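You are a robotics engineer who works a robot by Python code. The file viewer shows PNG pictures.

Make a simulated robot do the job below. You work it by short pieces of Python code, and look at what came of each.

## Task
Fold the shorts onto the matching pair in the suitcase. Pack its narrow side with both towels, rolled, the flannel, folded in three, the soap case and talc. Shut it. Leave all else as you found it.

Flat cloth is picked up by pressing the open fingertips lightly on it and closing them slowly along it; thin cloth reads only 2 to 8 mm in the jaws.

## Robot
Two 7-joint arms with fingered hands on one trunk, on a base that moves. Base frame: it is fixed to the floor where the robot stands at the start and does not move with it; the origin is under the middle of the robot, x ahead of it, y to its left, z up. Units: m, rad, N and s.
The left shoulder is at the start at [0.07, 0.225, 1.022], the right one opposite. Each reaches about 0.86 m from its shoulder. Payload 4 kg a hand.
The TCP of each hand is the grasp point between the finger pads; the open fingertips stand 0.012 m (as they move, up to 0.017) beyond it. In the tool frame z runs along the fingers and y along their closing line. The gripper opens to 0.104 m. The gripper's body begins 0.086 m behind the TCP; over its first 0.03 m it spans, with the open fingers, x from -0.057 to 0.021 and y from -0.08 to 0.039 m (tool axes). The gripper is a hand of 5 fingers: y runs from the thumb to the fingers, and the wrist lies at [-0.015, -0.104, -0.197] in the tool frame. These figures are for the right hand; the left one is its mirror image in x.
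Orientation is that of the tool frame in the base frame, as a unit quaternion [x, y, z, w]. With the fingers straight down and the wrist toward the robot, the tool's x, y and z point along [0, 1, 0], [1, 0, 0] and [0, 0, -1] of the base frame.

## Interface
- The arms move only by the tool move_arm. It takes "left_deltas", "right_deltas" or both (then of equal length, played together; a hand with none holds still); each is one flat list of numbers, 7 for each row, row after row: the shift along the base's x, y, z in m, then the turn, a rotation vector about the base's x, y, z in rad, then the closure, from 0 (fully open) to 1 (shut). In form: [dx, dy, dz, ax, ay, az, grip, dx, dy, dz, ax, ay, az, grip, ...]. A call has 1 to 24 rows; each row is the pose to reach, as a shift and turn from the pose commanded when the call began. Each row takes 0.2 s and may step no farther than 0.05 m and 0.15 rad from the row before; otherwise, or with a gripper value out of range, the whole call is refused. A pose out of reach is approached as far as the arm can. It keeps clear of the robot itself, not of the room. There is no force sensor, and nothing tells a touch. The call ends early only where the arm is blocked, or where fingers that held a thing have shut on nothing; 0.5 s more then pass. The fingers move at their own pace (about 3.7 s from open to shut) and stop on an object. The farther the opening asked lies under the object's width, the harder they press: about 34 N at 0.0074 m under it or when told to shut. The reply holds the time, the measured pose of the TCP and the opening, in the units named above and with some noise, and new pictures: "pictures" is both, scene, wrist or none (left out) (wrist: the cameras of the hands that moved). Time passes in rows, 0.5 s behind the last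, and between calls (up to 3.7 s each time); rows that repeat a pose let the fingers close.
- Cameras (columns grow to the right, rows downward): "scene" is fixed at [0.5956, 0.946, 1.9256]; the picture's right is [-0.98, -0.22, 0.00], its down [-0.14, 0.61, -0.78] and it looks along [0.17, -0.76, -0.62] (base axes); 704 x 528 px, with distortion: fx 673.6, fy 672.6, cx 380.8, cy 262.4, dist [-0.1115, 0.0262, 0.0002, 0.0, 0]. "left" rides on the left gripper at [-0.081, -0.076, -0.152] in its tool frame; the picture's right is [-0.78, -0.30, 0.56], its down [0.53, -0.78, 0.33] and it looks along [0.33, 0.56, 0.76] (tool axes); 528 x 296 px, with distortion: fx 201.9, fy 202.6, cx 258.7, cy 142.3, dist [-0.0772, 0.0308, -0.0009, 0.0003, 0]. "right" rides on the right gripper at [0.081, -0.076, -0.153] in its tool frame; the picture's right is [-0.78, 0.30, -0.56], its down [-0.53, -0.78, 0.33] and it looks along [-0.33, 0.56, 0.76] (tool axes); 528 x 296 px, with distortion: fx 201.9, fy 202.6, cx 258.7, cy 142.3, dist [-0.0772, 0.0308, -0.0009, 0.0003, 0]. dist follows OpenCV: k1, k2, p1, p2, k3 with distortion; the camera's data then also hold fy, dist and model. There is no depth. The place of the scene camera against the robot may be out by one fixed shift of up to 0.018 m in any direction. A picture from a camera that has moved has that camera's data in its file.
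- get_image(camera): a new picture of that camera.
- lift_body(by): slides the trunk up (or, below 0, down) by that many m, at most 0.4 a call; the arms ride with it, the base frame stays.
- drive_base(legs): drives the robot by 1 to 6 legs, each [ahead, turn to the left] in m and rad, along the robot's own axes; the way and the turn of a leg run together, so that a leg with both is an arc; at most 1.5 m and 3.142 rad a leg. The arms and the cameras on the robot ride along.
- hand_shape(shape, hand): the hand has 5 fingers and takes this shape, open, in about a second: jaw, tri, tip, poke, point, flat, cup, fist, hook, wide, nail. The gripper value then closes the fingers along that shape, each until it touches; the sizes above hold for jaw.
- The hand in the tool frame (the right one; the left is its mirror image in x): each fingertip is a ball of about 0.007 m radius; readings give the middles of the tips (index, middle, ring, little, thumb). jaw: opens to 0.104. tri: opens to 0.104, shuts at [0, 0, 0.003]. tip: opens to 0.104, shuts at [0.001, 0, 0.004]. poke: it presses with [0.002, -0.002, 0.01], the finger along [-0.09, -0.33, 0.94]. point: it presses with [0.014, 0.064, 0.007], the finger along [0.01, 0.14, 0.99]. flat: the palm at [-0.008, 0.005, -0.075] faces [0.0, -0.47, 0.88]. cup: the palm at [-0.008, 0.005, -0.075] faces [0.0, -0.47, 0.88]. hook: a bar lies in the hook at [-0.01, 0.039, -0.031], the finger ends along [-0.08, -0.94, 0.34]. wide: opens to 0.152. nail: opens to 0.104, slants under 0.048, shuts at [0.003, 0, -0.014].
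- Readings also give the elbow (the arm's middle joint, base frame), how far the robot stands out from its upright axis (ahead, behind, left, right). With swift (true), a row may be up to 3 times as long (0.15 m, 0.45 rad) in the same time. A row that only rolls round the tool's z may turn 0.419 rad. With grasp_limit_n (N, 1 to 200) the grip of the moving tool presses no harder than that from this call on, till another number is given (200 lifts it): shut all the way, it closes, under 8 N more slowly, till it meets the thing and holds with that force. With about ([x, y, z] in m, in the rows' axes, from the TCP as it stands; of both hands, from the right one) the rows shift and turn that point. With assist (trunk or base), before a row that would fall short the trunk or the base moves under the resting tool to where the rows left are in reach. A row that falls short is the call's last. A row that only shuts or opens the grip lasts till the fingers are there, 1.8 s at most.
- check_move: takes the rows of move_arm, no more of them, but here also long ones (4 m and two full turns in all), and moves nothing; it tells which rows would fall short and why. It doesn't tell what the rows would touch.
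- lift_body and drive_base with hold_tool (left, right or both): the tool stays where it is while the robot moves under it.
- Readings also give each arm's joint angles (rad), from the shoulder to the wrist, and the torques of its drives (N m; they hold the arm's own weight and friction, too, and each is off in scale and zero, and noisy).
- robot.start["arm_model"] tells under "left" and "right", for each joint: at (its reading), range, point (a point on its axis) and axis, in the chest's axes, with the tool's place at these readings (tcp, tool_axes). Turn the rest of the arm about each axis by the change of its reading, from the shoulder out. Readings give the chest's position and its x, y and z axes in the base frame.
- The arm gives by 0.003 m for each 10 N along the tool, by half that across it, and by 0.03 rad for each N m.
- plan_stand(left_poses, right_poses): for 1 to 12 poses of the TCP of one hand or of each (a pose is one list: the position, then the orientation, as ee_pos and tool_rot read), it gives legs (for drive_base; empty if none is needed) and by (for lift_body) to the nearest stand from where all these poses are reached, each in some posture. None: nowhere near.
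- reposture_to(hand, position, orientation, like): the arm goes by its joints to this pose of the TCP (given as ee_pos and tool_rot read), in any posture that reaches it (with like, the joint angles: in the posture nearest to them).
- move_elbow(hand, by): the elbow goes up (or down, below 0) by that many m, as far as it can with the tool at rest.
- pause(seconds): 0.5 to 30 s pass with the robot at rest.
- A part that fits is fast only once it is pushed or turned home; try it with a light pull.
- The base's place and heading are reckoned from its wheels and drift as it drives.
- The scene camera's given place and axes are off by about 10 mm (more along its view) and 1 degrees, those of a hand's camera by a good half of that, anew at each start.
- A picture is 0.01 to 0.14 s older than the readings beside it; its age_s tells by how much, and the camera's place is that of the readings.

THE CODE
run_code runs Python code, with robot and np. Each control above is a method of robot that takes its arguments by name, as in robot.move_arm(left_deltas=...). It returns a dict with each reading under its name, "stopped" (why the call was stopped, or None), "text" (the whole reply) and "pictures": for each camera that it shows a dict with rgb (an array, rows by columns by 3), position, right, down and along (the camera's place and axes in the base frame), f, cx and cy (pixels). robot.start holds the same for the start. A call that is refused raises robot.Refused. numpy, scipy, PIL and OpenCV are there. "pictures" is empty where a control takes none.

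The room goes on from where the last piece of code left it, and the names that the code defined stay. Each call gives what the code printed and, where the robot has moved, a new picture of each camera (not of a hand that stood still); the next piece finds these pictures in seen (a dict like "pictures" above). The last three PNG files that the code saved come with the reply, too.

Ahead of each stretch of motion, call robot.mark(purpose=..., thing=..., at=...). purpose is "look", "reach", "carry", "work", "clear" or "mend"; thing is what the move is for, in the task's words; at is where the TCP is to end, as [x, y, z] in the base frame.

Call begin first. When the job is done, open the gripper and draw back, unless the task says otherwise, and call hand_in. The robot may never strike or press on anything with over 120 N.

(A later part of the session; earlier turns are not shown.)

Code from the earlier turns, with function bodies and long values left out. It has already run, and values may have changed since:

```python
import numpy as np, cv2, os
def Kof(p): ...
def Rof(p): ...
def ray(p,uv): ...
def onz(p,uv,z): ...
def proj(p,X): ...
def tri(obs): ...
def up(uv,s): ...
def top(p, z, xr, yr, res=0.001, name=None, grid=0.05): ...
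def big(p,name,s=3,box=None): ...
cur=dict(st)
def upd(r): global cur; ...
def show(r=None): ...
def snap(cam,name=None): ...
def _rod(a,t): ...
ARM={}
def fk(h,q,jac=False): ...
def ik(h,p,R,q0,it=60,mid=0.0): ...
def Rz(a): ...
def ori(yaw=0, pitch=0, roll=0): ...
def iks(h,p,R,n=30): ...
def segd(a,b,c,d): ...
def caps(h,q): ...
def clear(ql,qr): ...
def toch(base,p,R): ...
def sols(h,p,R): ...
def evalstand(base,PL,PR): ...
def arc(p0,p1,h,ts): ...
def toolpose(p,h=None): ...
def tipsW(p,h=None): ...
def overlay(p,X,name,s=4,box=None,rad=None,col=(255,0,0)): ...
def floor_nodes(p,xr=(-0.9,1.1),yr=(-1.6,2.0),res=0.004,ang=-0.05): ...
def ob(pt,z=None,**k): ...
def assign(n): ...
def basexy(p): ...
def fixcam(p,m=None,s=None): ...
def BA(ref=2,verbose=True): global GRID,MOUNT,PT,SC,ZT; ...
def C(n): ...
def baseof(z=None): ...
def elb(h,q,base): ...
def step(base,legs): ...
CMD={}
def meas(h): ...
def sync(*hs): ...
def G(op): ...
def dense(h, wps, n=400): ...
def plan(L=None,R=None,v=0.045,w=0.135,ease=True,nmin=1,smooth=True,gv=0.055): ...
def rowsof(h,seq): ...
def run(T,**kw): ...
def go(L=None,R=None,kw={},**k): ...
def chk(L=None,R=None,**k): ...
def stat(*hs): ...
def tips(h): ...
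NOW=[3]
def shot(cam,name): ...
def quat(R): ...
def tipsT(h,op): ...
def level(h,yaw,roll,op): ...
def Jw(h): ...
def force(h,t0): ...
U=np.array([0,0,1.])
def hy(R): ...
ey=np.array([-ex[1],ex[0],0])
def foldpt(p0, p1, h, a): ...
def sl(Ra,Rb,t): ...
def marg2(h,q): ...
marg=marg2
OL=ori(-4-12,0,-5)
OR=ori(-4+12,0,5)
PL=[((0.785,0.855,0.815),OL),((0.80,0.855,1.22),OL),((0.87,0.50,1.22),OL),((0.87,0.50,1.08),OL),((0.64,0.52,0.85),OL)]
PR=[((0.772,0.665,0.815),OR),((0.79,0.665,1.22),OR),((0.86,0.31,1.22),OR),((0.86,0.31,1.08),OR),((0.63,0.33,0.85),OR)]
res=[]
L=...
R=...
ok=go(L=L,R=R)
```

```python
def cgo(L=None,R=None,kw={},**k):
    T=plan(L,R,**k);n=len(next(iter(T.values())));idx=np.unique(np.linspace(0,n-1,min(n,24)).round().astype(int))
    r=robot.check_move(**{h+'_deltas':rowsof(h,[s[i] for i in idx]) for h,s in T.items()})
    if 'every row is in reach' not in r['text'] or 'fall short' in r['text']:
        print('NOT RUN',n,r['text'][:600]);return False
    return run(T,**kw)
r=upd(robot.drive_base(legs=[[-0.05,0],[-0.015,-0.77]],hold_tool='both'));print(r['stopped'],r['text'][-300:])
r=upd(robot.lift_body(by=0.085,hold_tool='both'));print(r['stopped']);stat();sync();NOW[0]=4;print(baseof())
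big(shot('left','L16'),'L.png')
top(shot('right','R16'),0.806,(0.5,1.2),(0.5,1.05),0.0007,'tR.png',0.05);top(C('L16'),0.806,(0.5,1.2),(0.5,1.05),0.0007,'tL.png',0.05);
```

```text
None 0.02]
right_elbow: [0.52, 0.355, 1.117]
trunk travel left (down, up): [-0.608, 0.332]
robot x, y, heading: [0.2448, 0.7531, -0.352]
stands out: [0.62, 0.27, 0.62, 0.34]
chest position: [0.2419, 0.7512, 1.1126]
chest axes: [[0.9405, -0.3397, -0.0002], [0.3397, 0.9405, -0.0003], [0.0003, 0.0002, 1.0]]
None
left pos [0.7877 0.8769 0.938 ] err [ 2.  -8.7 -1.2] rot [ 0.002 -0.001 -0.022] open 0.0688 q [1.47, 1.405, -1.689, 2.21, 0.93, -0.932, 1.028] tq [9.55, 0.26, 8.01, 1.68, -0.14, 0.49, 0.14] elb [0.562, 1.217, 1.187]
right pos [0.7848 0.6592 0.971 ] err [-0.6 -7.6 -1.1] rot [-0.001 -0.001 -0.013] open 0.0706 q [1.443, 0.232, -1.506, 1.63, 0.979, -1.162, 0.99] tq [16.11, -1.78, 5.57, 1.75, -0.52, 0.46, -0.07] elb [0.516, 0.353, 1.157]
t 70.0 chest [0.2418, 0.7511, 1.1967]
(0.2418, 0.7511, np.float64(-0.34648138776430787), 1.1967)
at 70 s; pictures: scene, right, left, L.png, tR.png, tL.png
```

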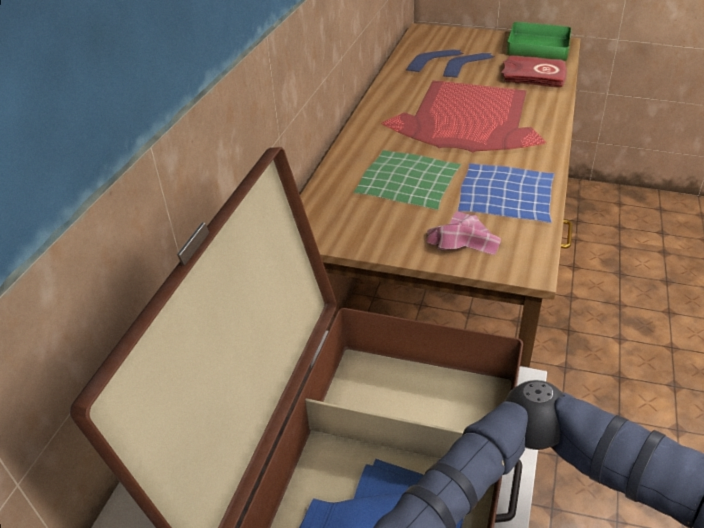

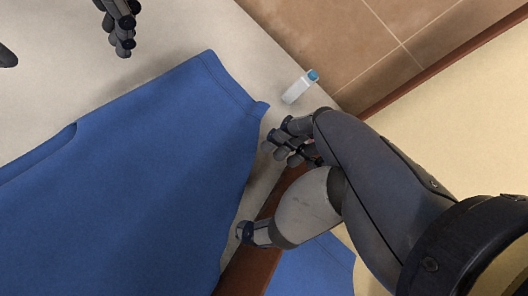

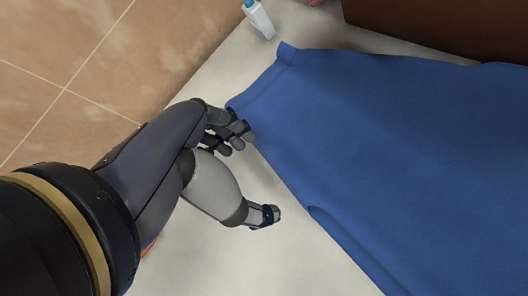

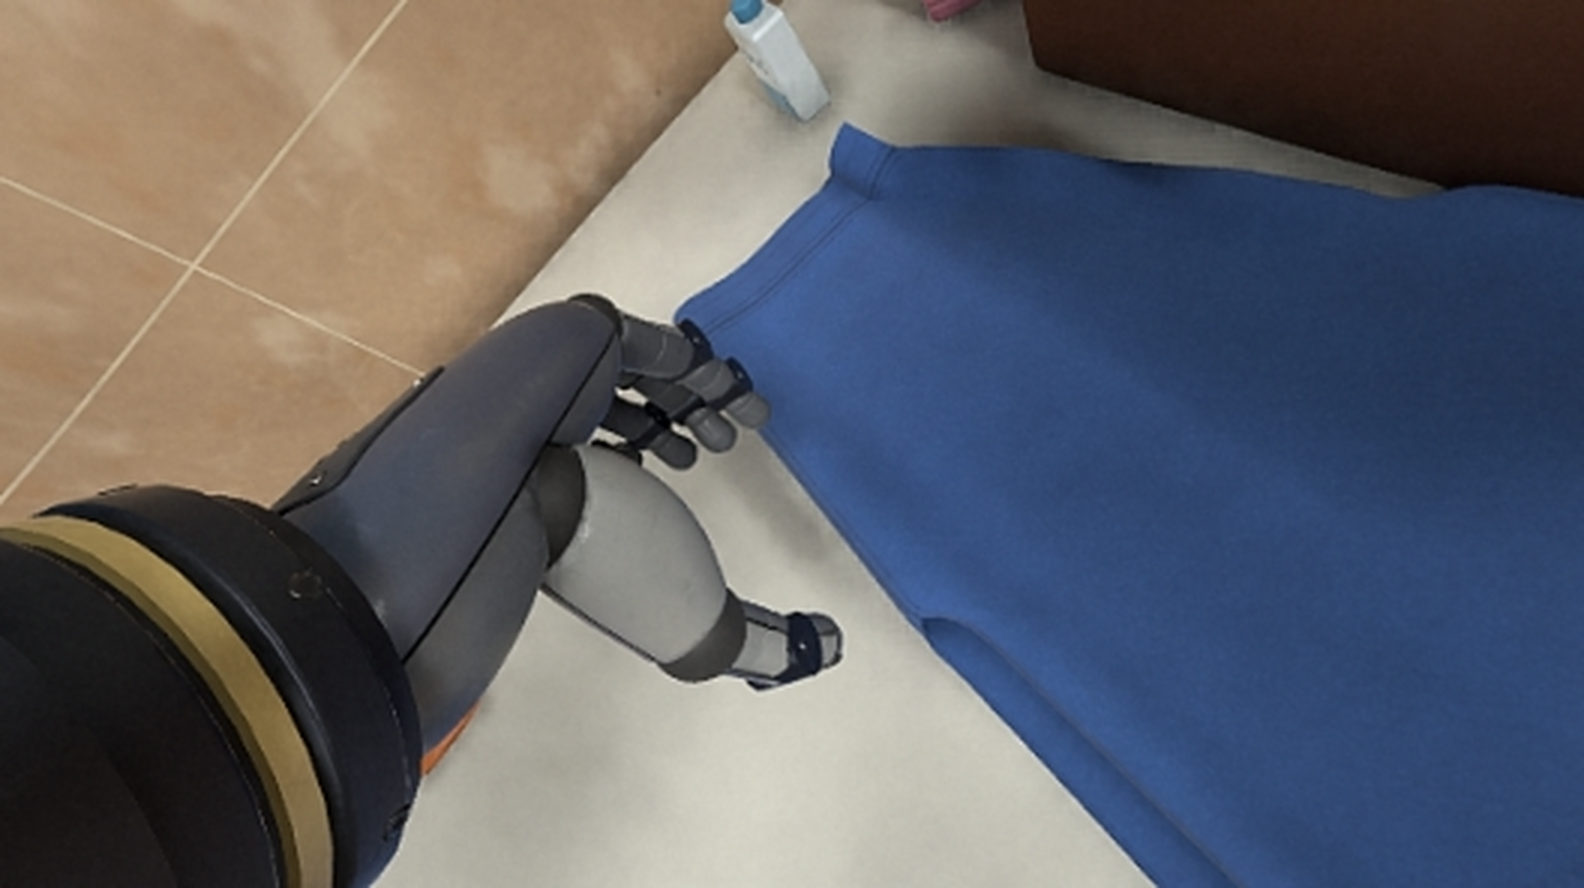

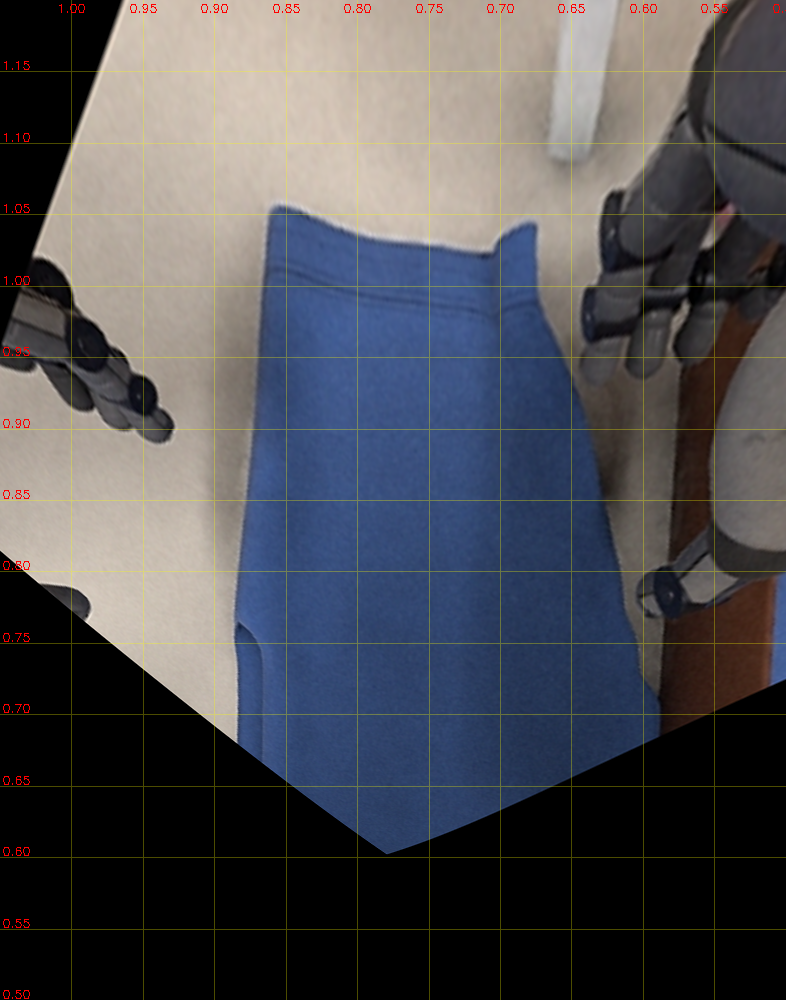

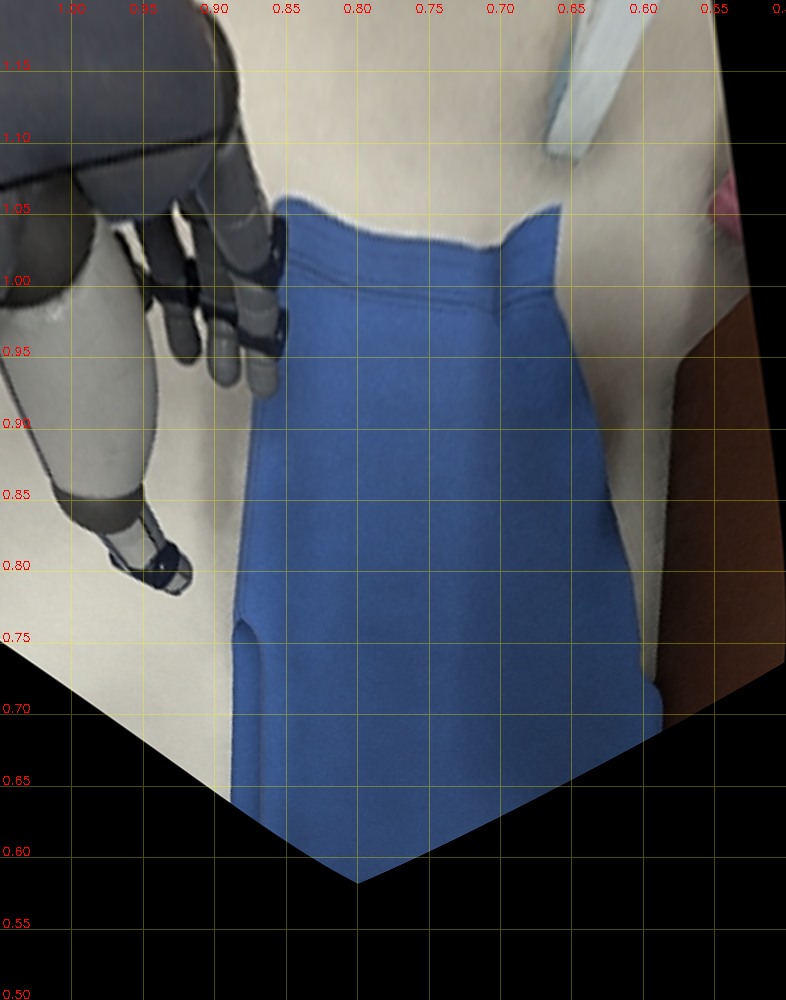

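```python
OL,dL,TL,pt=level('left',-17,-8,0.064);OR,dR,TR,pt=level('right',7,0,0.064)
zc=0.805
pL=np.array([0.784,0.840,zc+dL]);pR=np.array([0.770,0.660,zc+dR])
robot.mark(purpose='reach',thing='shorts',at=pL.tolist())
ok=cgo(L=[(pL+[0,0.008,0.04],OL,G(0.064)),(pL+0.006*U,)],R=[(pR+0.04*U,OR,G(0.064)),(pR+0.006*U,)],v=0.03)
if ok:
    t0={h:np.array(cur[h+'_joint torques']) for h in CMD};stat()
    go(L=[(pL-0.004*U,)],R=[(pR-0.004*U,)],nmin=2);stat()
    for h in CMD: print(h,force(h,t0[h]),tips(h)[:,2]-0.007)
    robot.mark(purpose='work',thing='shorts',at=pL.tolist())
    go(L=[(pL-0.003*U,None,1.0)],R=[(pR-0.003*U,None,1.0)],gv=0.04,ease=False,kw=dict(grasp_limit_n=14));stat()
    for h in CMD: print(h,cur[h+'_fingertips'])
    big(shot('left','L17'),'L.png');big(shot('right','R17'),'R.png')
```

```text
left pos [0.7839 0.8401 0.8228] err [-0.1  0.1  0.7] rot [ 0.001 -0.005 -0.006] open 0.063 q [1.197, 1.208, -1.791, 2.082, 0.405, -0.803, 1.508] tq [10.33, 1.12, 7.02, 2.31, -0.23, 0.28, 0.15] elb [0.603, 1.18, 1.145]
right pos [0.7698 0.6603 0.8218] err [-0.2  0.3  0.4] rot [ 0.005 -0.001  0.004] open 0.0654 q [1.208, 0.188, -1.686, 1.557, 0.599, -1.052, 1.169] tq [14.25, -1.84, 4.76, 2.94, -0.86, 0.39, -0.08] elb [0.504, 0.372, 1.08]
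t 71.8 chest [0.2417, 0.7513, 1.1983]
left pos [0.7842 0.8399 0.8168] err [ 0.2 -0.1  4.7] rot [ 0.001 -0.005 -0.006] open 0.0642 q [1.18, 1.197, -1.789, 2.065, 0.389, -0.794, 1.517] tq [6.97, 1.04, 3.75, 2.02, 0.33, 0.03, 0.0] elb [0.605, 1.178, 1.142]
right pos [0.7695 0.6598 0.8154] err [-0.5 -0.2  4. ] rot [ 0.005 -0.001  0.004] open 0.0654 q [1.194, 0.185, -1.689, 1.543, 0.588, -1.042, 1.169] tq [12.45, -2.78, 3.7, 3.07, -0.16, -0.19, -0.16] elb [0.503, 0.374, 1.076]
t 72.6 chest [0.2407, 0.7511, 1.1985]
left [ 1.4221 -0.2615  6.8841] [0.8078 0.8051 0.8071 0.8178 0.8056]
right [4.0272 0.5326 0.8508] [0.8054 0.8049 0.8083 0.8213 0.804 ]
left pos [0.7842 0.8387 0.817 ] err [ 0.2 -1.3  3.9] rot [-0.001 -0.009 -0.007] open 0.0123 q [1.176, 1.197, -1.787, 2.068, 0.379, -0.796, 1.522] tq [7.98, 1.8, 4.07, 2.41, 0.25, -0.1, 0.12] elb [0.605, 1.178, 1.141]
right pos [0.7698 0.6612 0.8158] err [-0.2  1.2  3.4] rot [ 0.006 -0.005  0.005] open 0.0133 q [1.192, 0.183, -1.688, 1.545, 0.583, -1.04, 1.171] tq [13.19, -1.24, 3.28, 2.01, -0.31, -0.63, -0.14] elb [0.503, 0.374, 1.075]
t 78.7 chest [0.2409, 0.7511, 1.1983]
left [[-0.0057, 0.012, 0.0041], [0.0105, 0.0147, 0.0031], [0.027, 0.0114, 0.0011], [0.043, 0.0113, -0.0115], [-0.0013, -0.0068, 0.0013]]
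right [[0.0062, 0.0133, 0.0038], [-0.0106, 0.0139, 0.003], [-0.0273, 0.0107, 0.0005], [-0.0444, 0.0122, -0.0117], [0.0026, -0.0065, 0.0008]]
at 79 s; pictures: scene, right, left, L.png, R.png
```

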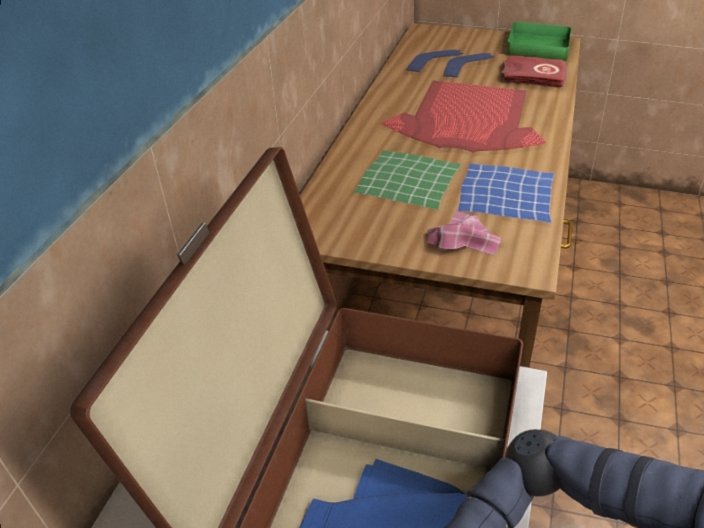

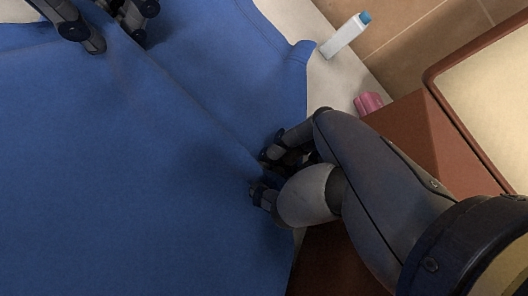

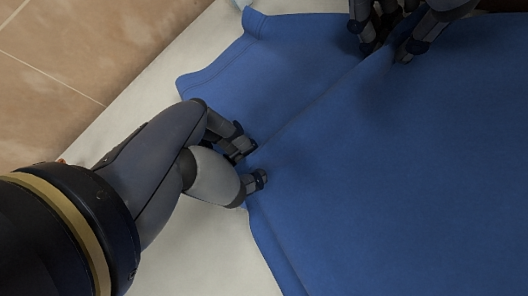

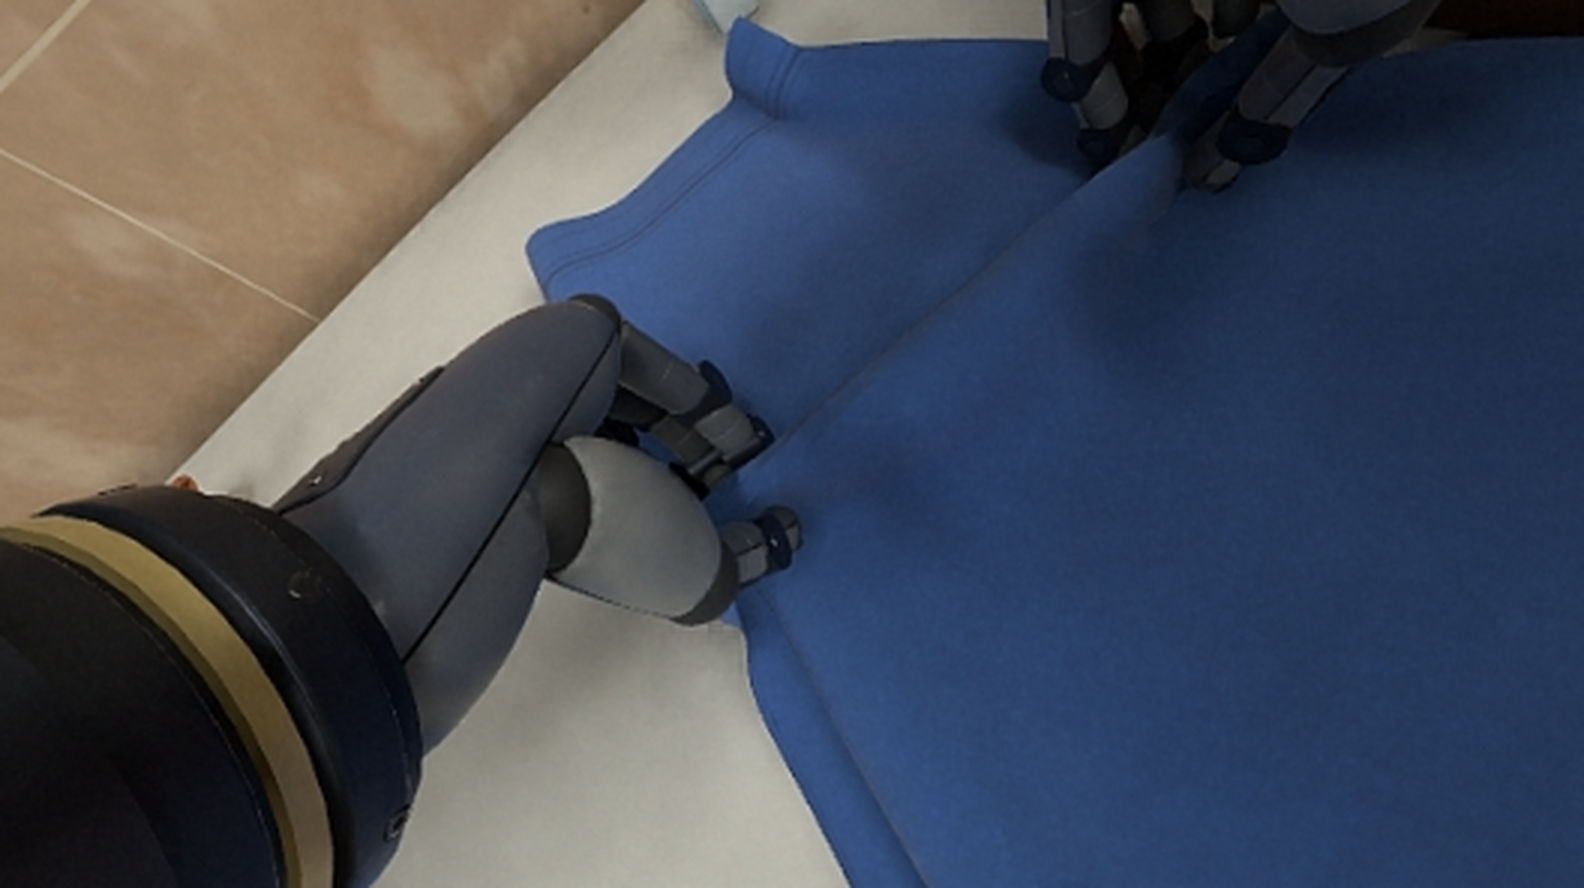

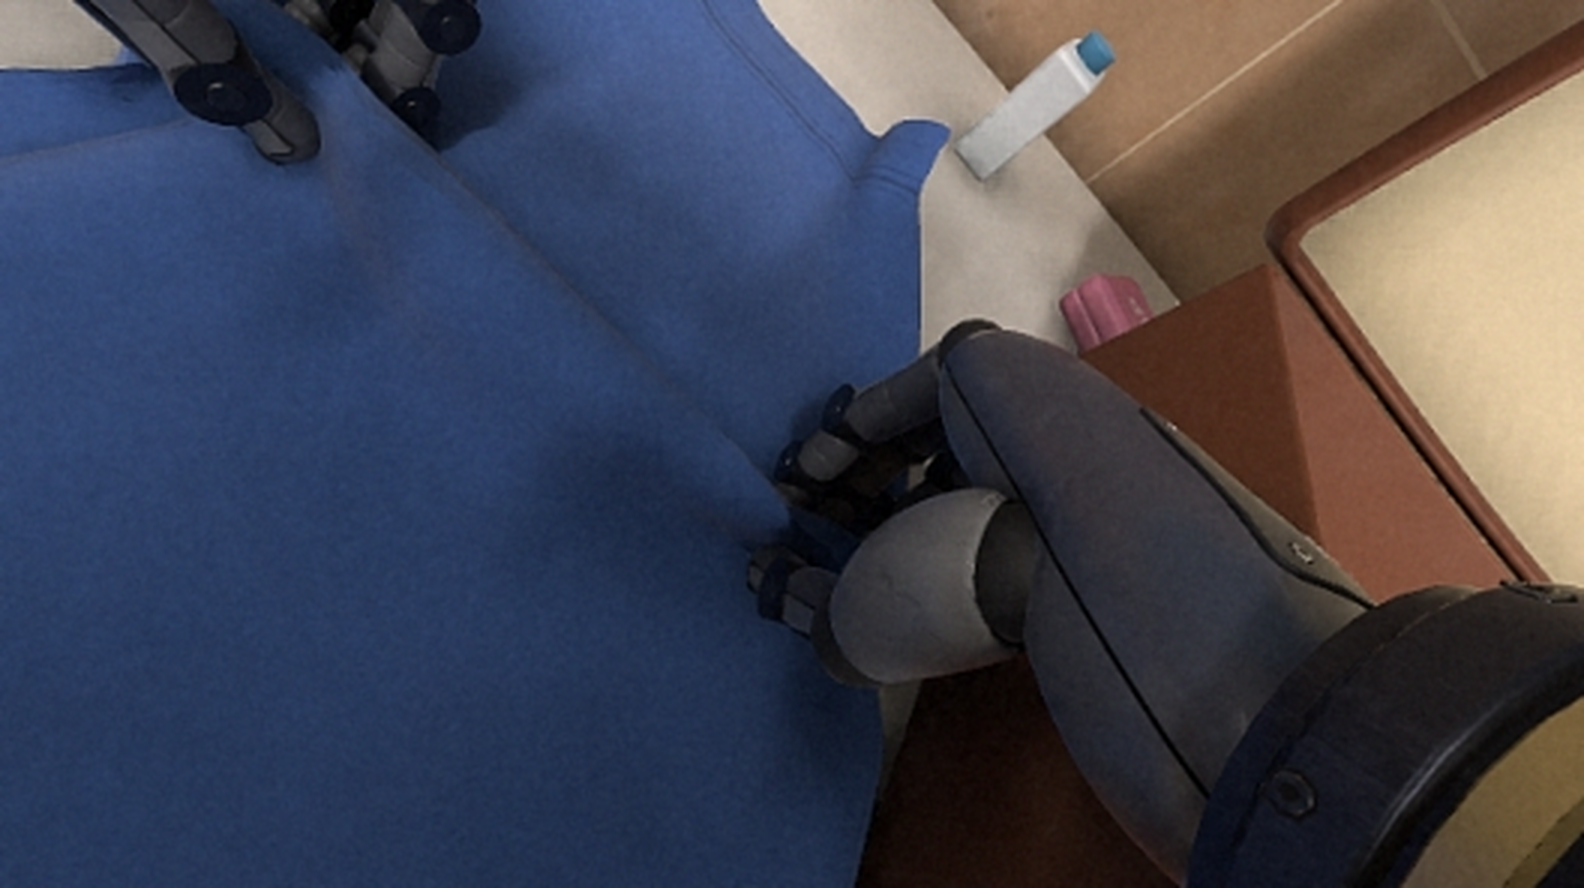

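```python
robot.mark(purpose='carry',thing='shorts',at=[0.80,0.85,1.21])
OL2=ori(-14,0,-9);OR2=ori(5,0,3)
ok=cgo(L=[(pL+[0,0.012,0.05],),(pL+[0,0.02,0.2],OL2),((0.80,0.85,1.21),)],R=[(pR+[0,0.012,0.05],),(pR+[0,0.02,0.2],OR2),((0.787,0.670,1.21),)],v=0.035);stat()
big(shot('left','L18'),'L.png');big(shot('right','R18'),'R.png')
```

```text
left pos [0.7998 0.8499 1.2106] err [-0.2 -0.1  0.6] rot [-0.    -0.002 -0.004] open 0.0069 q [1.943, 1.178, -1.319, 1.981, 1.51, -1.553, 0.96] tq [12.29, -3.53, 7.61, -1.08, -0.6, 0.38, 0.09] elb [0.609, 1.174, 1.255]
right pos [0.787  0.6699 1.2106] err [ 0.  -0.1  0.6] rot [-0.006  0.002  0.003] open 0.0088 q [1.803, 0.082, -1.208, 1.407, 1.26, -1.546, 0.885] tq [16.31, 2.25, 4.71, -0.65, -1.04, 0.15, -0.09] elb [0.529, 0.399, 1.281]
t 81.8 chest [0.2422, 0.7512, 1.1978]
at 82 s; pictures: scene, right, left, L.png, R.png
```

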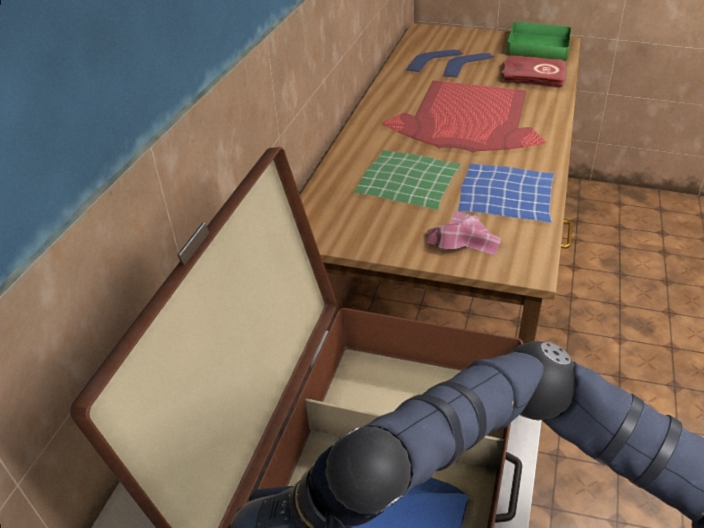

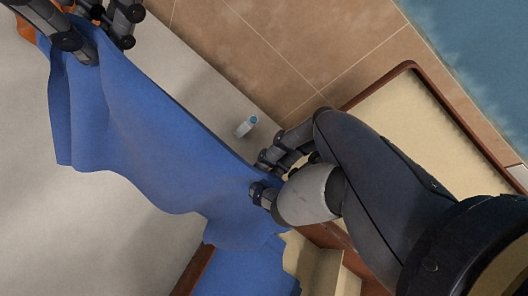

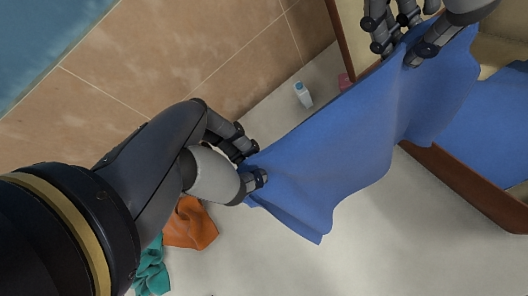

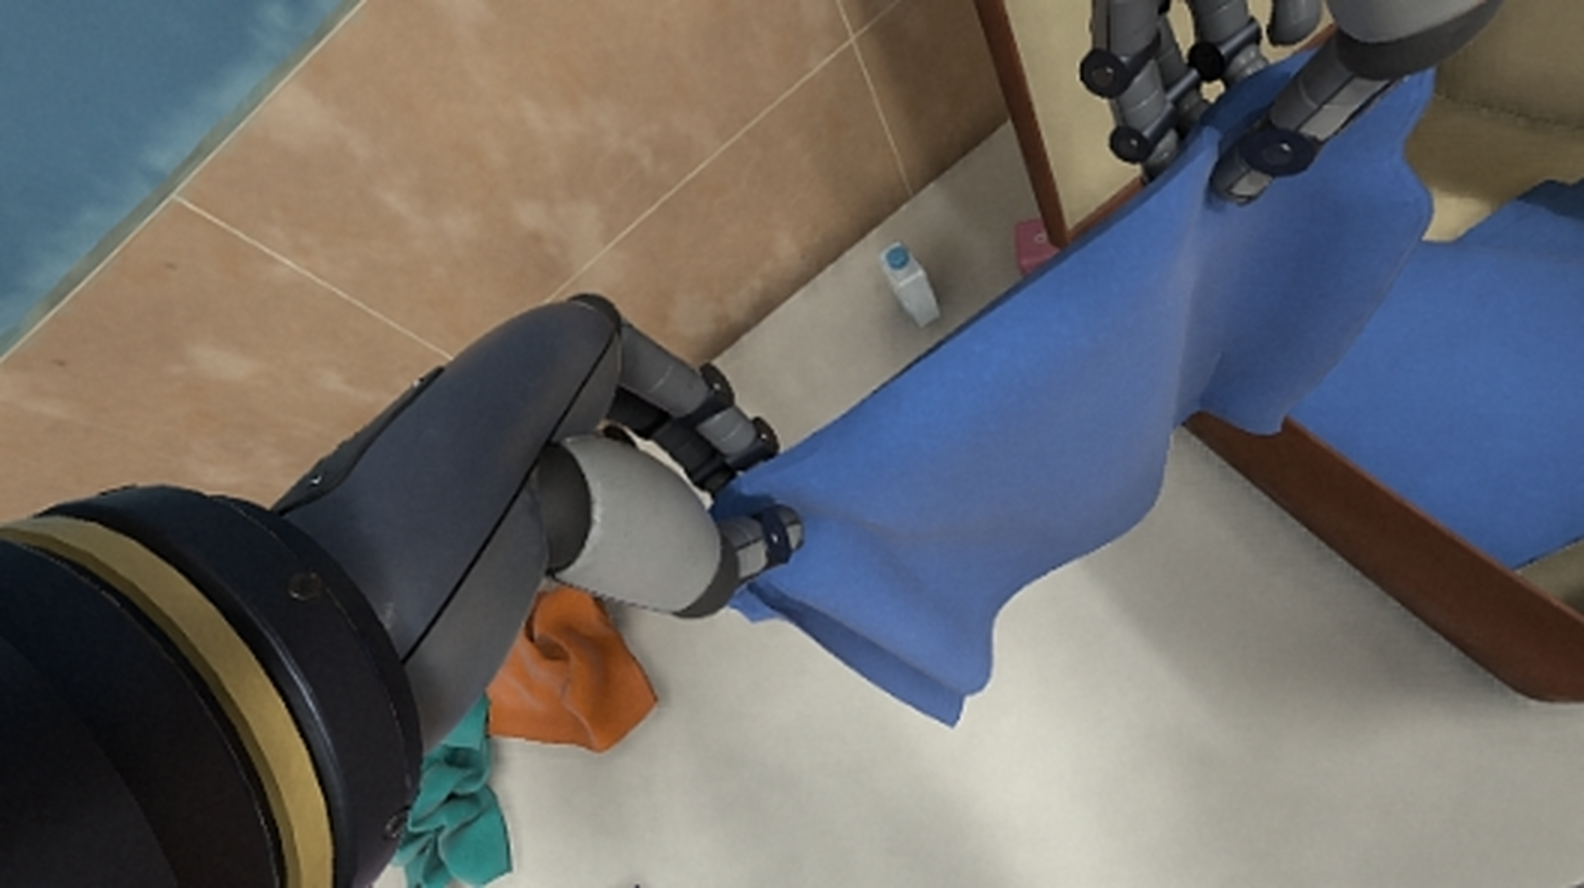

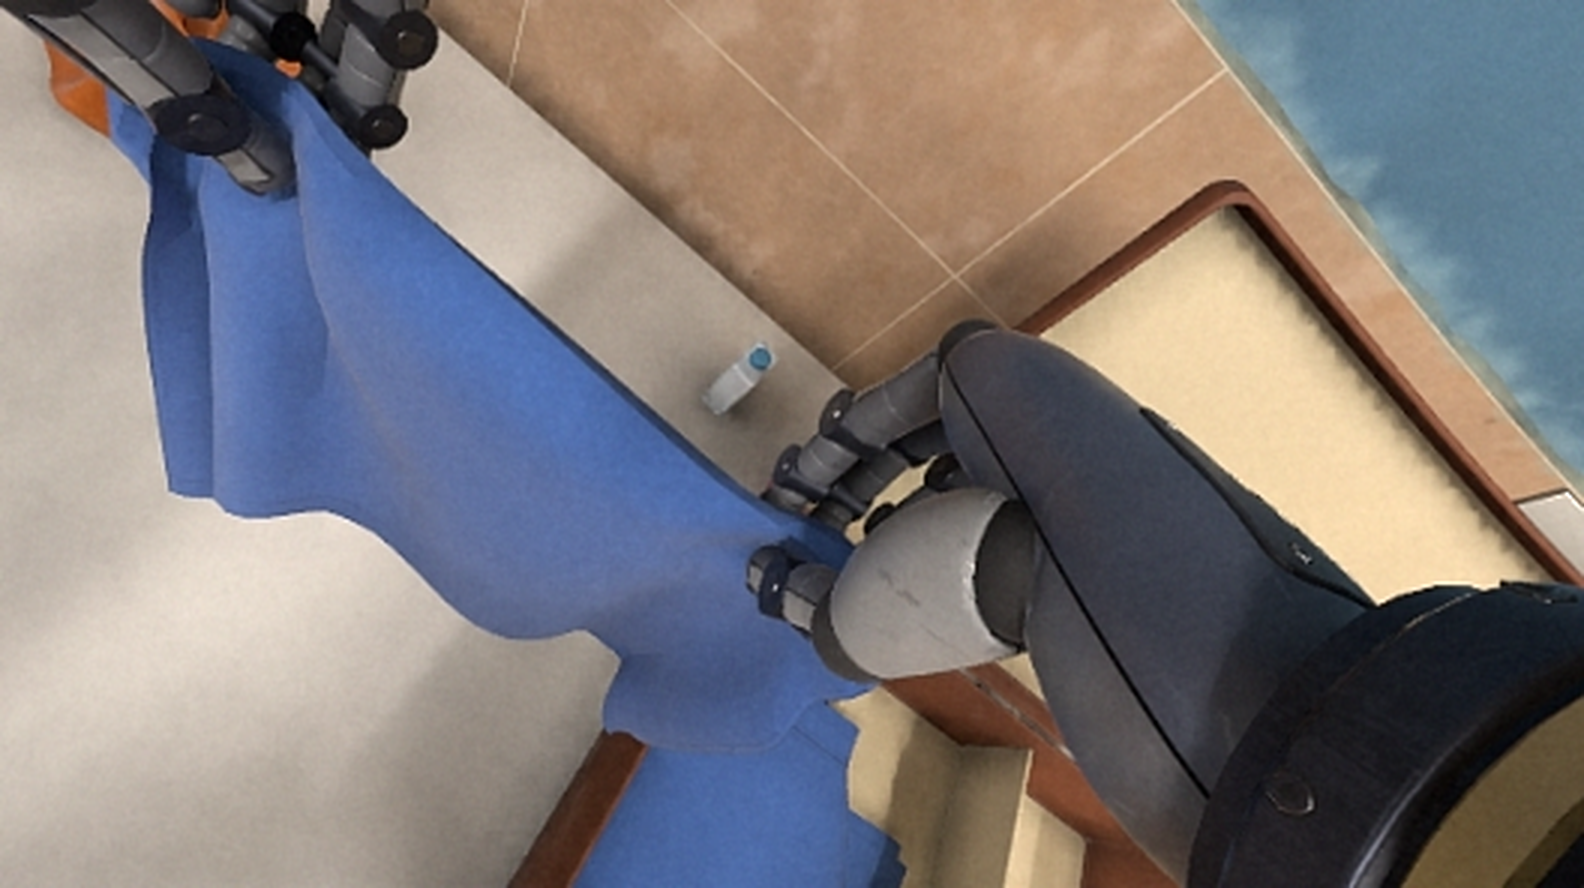

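```python
def pair(x,z,y0=0.508):  # left TCP on the line of the sample's left edge, right one 0.181 beside it
    l=np.array([x,y0-(x-0.64)*0.066,z]);return l,l-0.181*ey
OL3=ori(-13,0,-3);OR3=ori(6,0,11)
path=[(0.835,1.20),(0.862,1.13),(0.866,1.075)]
L=[((0.815,0.66,1.215),ori(-14,0,-7))]+[(pair(*p)[0],OL3) for p in path];R=[((0.803,0.479,1.215),ori(5,0,6))]+[(pair(*p)[1],OR3) for p in path]
robot.mark(purpose='carry',thing='shorts',at=[0.64,0.508,0.85])
ok=cgo(L=L,R=R,v=0.035);stat()
big(shot('left','L19'),'L.png');big(shot('right','R19'),'R.png')
```

```text
left pos [0.8662 0.4923 1.0742] err [ 0.2 -0.8 -0.8] rot [-0.003  0.001 -0.001] open 0.0064 q [1.745, 0.106, -1.616, 1.154, 1.157, -1.325, 1.243] tq [23.04, 0.49, 6.47, 0.21, -0.74, 0.01, 0.12] elb [0.695, 0.843, 1.254]
right pos [0.8555 0.312  1.0743] err [ 1.1 -0.5 -0.7] rot [-0.002  0.001  0.003] open 0.0086 q [1.473, 0.511, -1.051, 0.908, 1.445, -1.258, -0.075] tq [18.9, 2.48, 4.39, 3.28, -0.14, 1.19, -0.13] elb [0.46, 0.278, 1.178]
t 86.2 chest [0.2426, 0.7505, 1.1972]
at 87 s; pictures: scene, right, left, L.png, R.png
```

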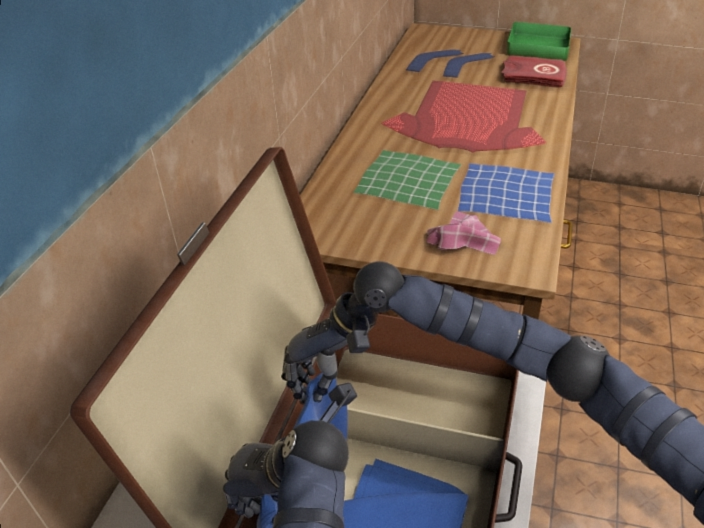

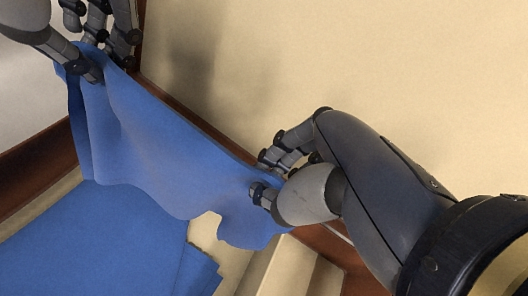

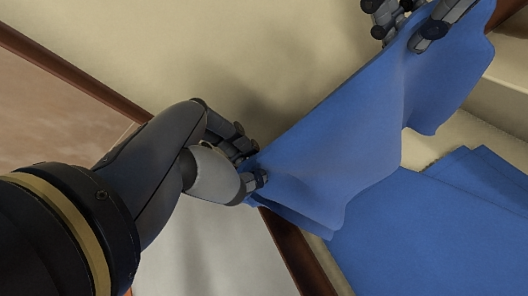

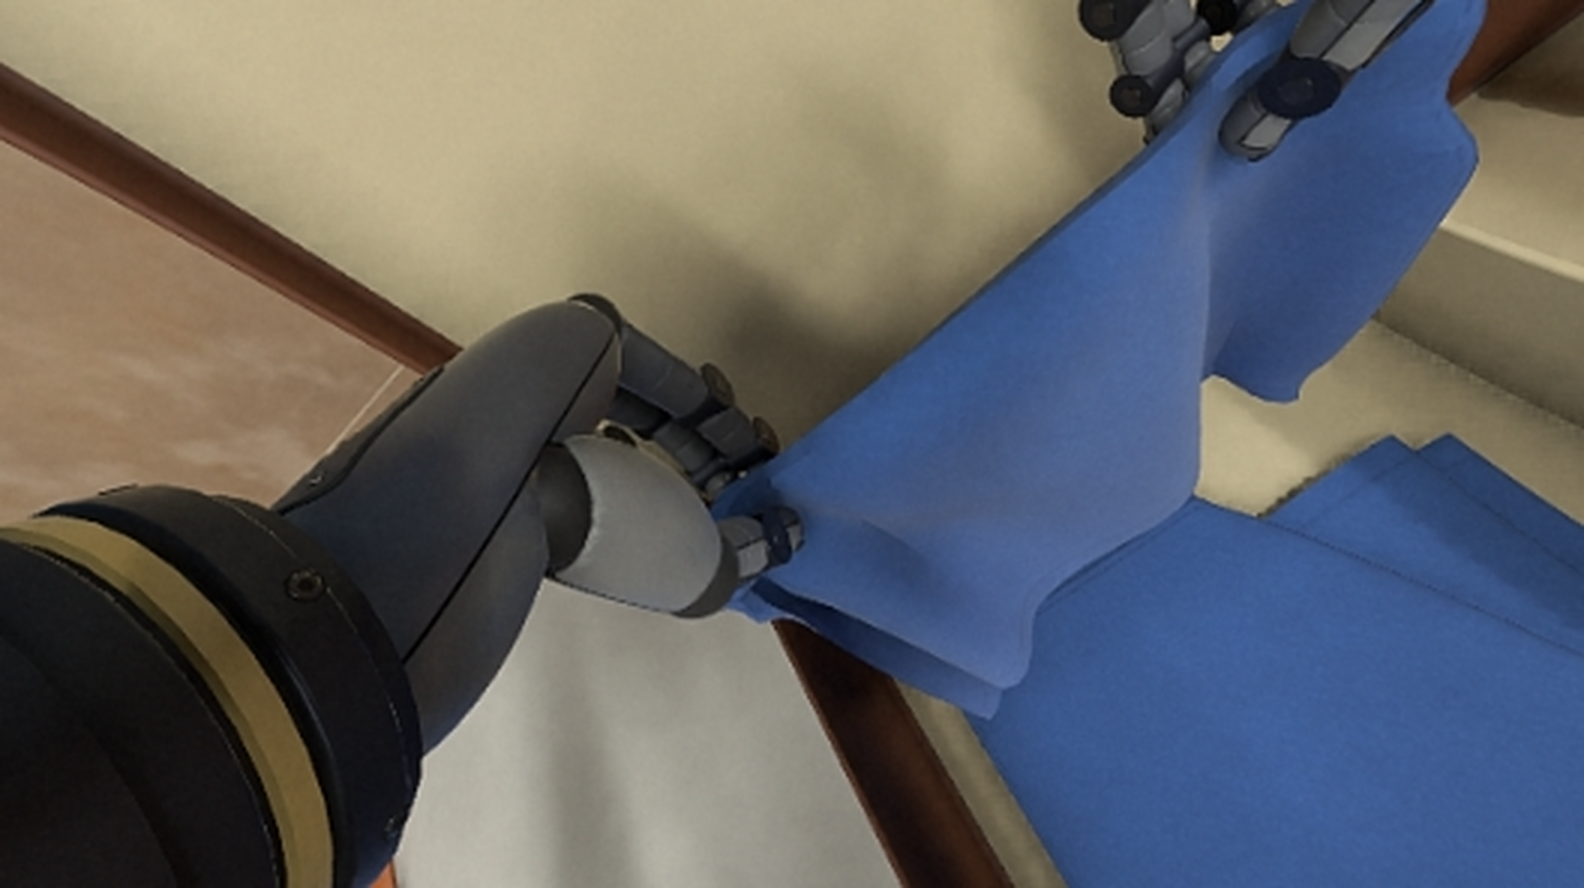

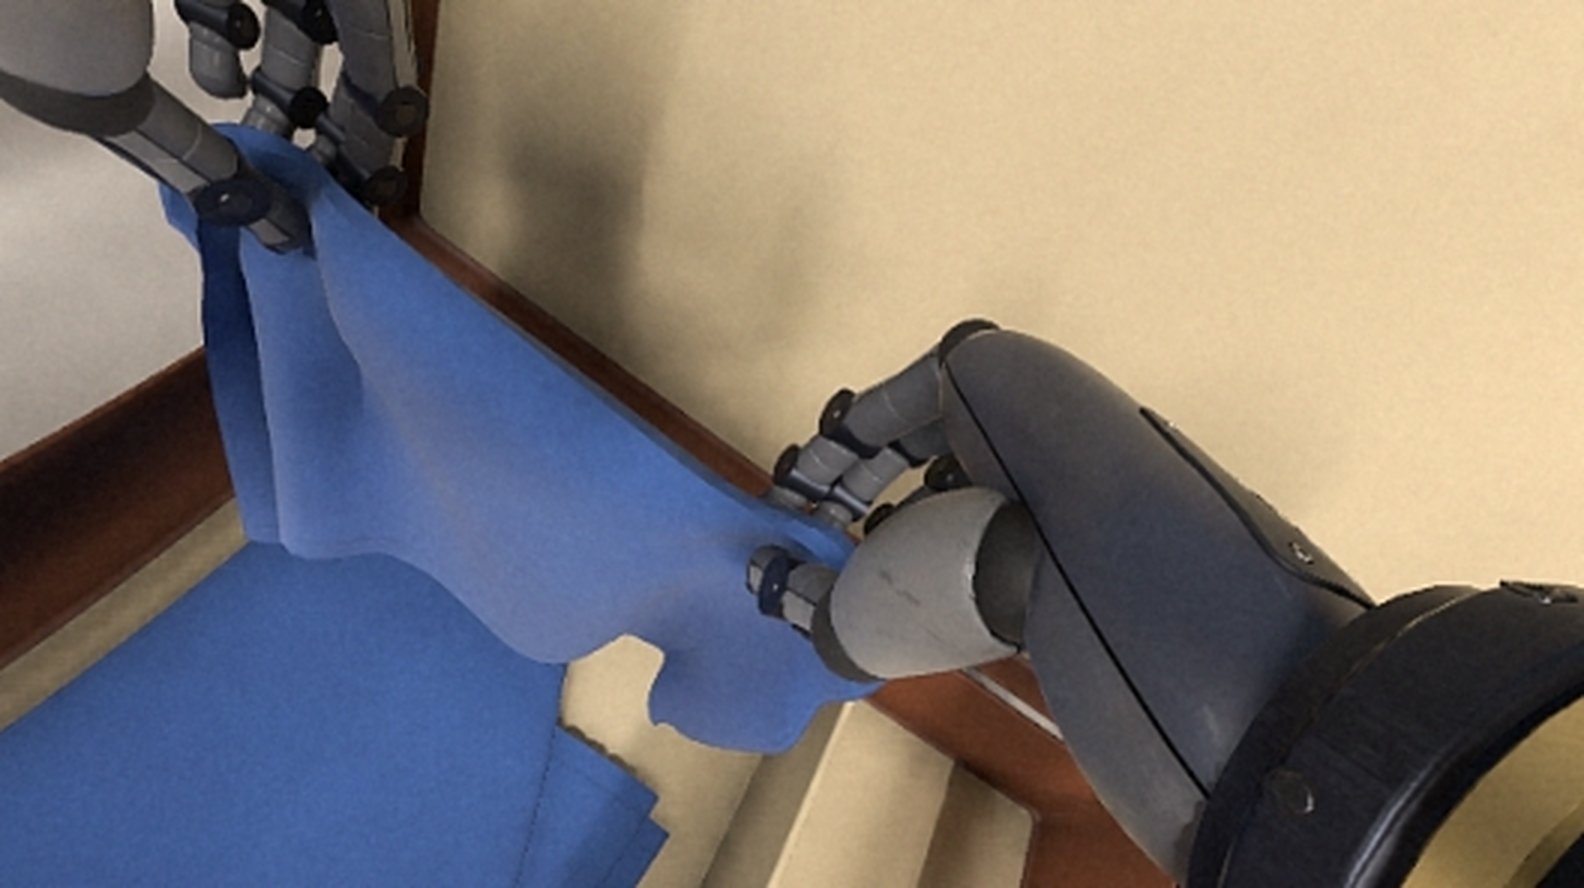

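```python
path=[(0.852,1.045),(0.815,1.012),(0.775,0.982),(0.72,0.935),(0.672,0.885),(0.642,0.85)]
ok=cgo(L=[(pair(*p)[0],OL3) for p in path],R=[(pair(*p)[1],OR3) for p in path],v=0.025);stat()
big(shot('left','L20'),'L.png');big(shot('right','R20'),'R.png')
```

```text
left pos [0.6415 0.5072 0.8523] err [-0.5 -0.7  2.3] rot [-0.009 -0.004 -0.003] open 0.0062 q [1.417, 0.021, -1.902, 1.749, 0.721, -1.485, 2.049] tq [14.43, -1.4, 4.79, 1.96, 0.45, -0.55, 0.01] elb [0.686, 0.817, 1.143]
right pos [0.6307 0.3275 0.8522] err [0.3 0.3 2.2] rot [-0.002 -0.005  0.002] open 0.0086 q [0.81, 1.171, -1.124, 1.831, 1.299, -0.717, 0.202] tq [8.5, 10.98, 3.97, 2.46, -0.46, 0.08, -0.03] elb [0.235, 0.199, 1.106]
t 91.1 chest [0.2415, 0.7511, 1.1993]
at 91 s; pictures: scene, right, left, L.png, R.png
```

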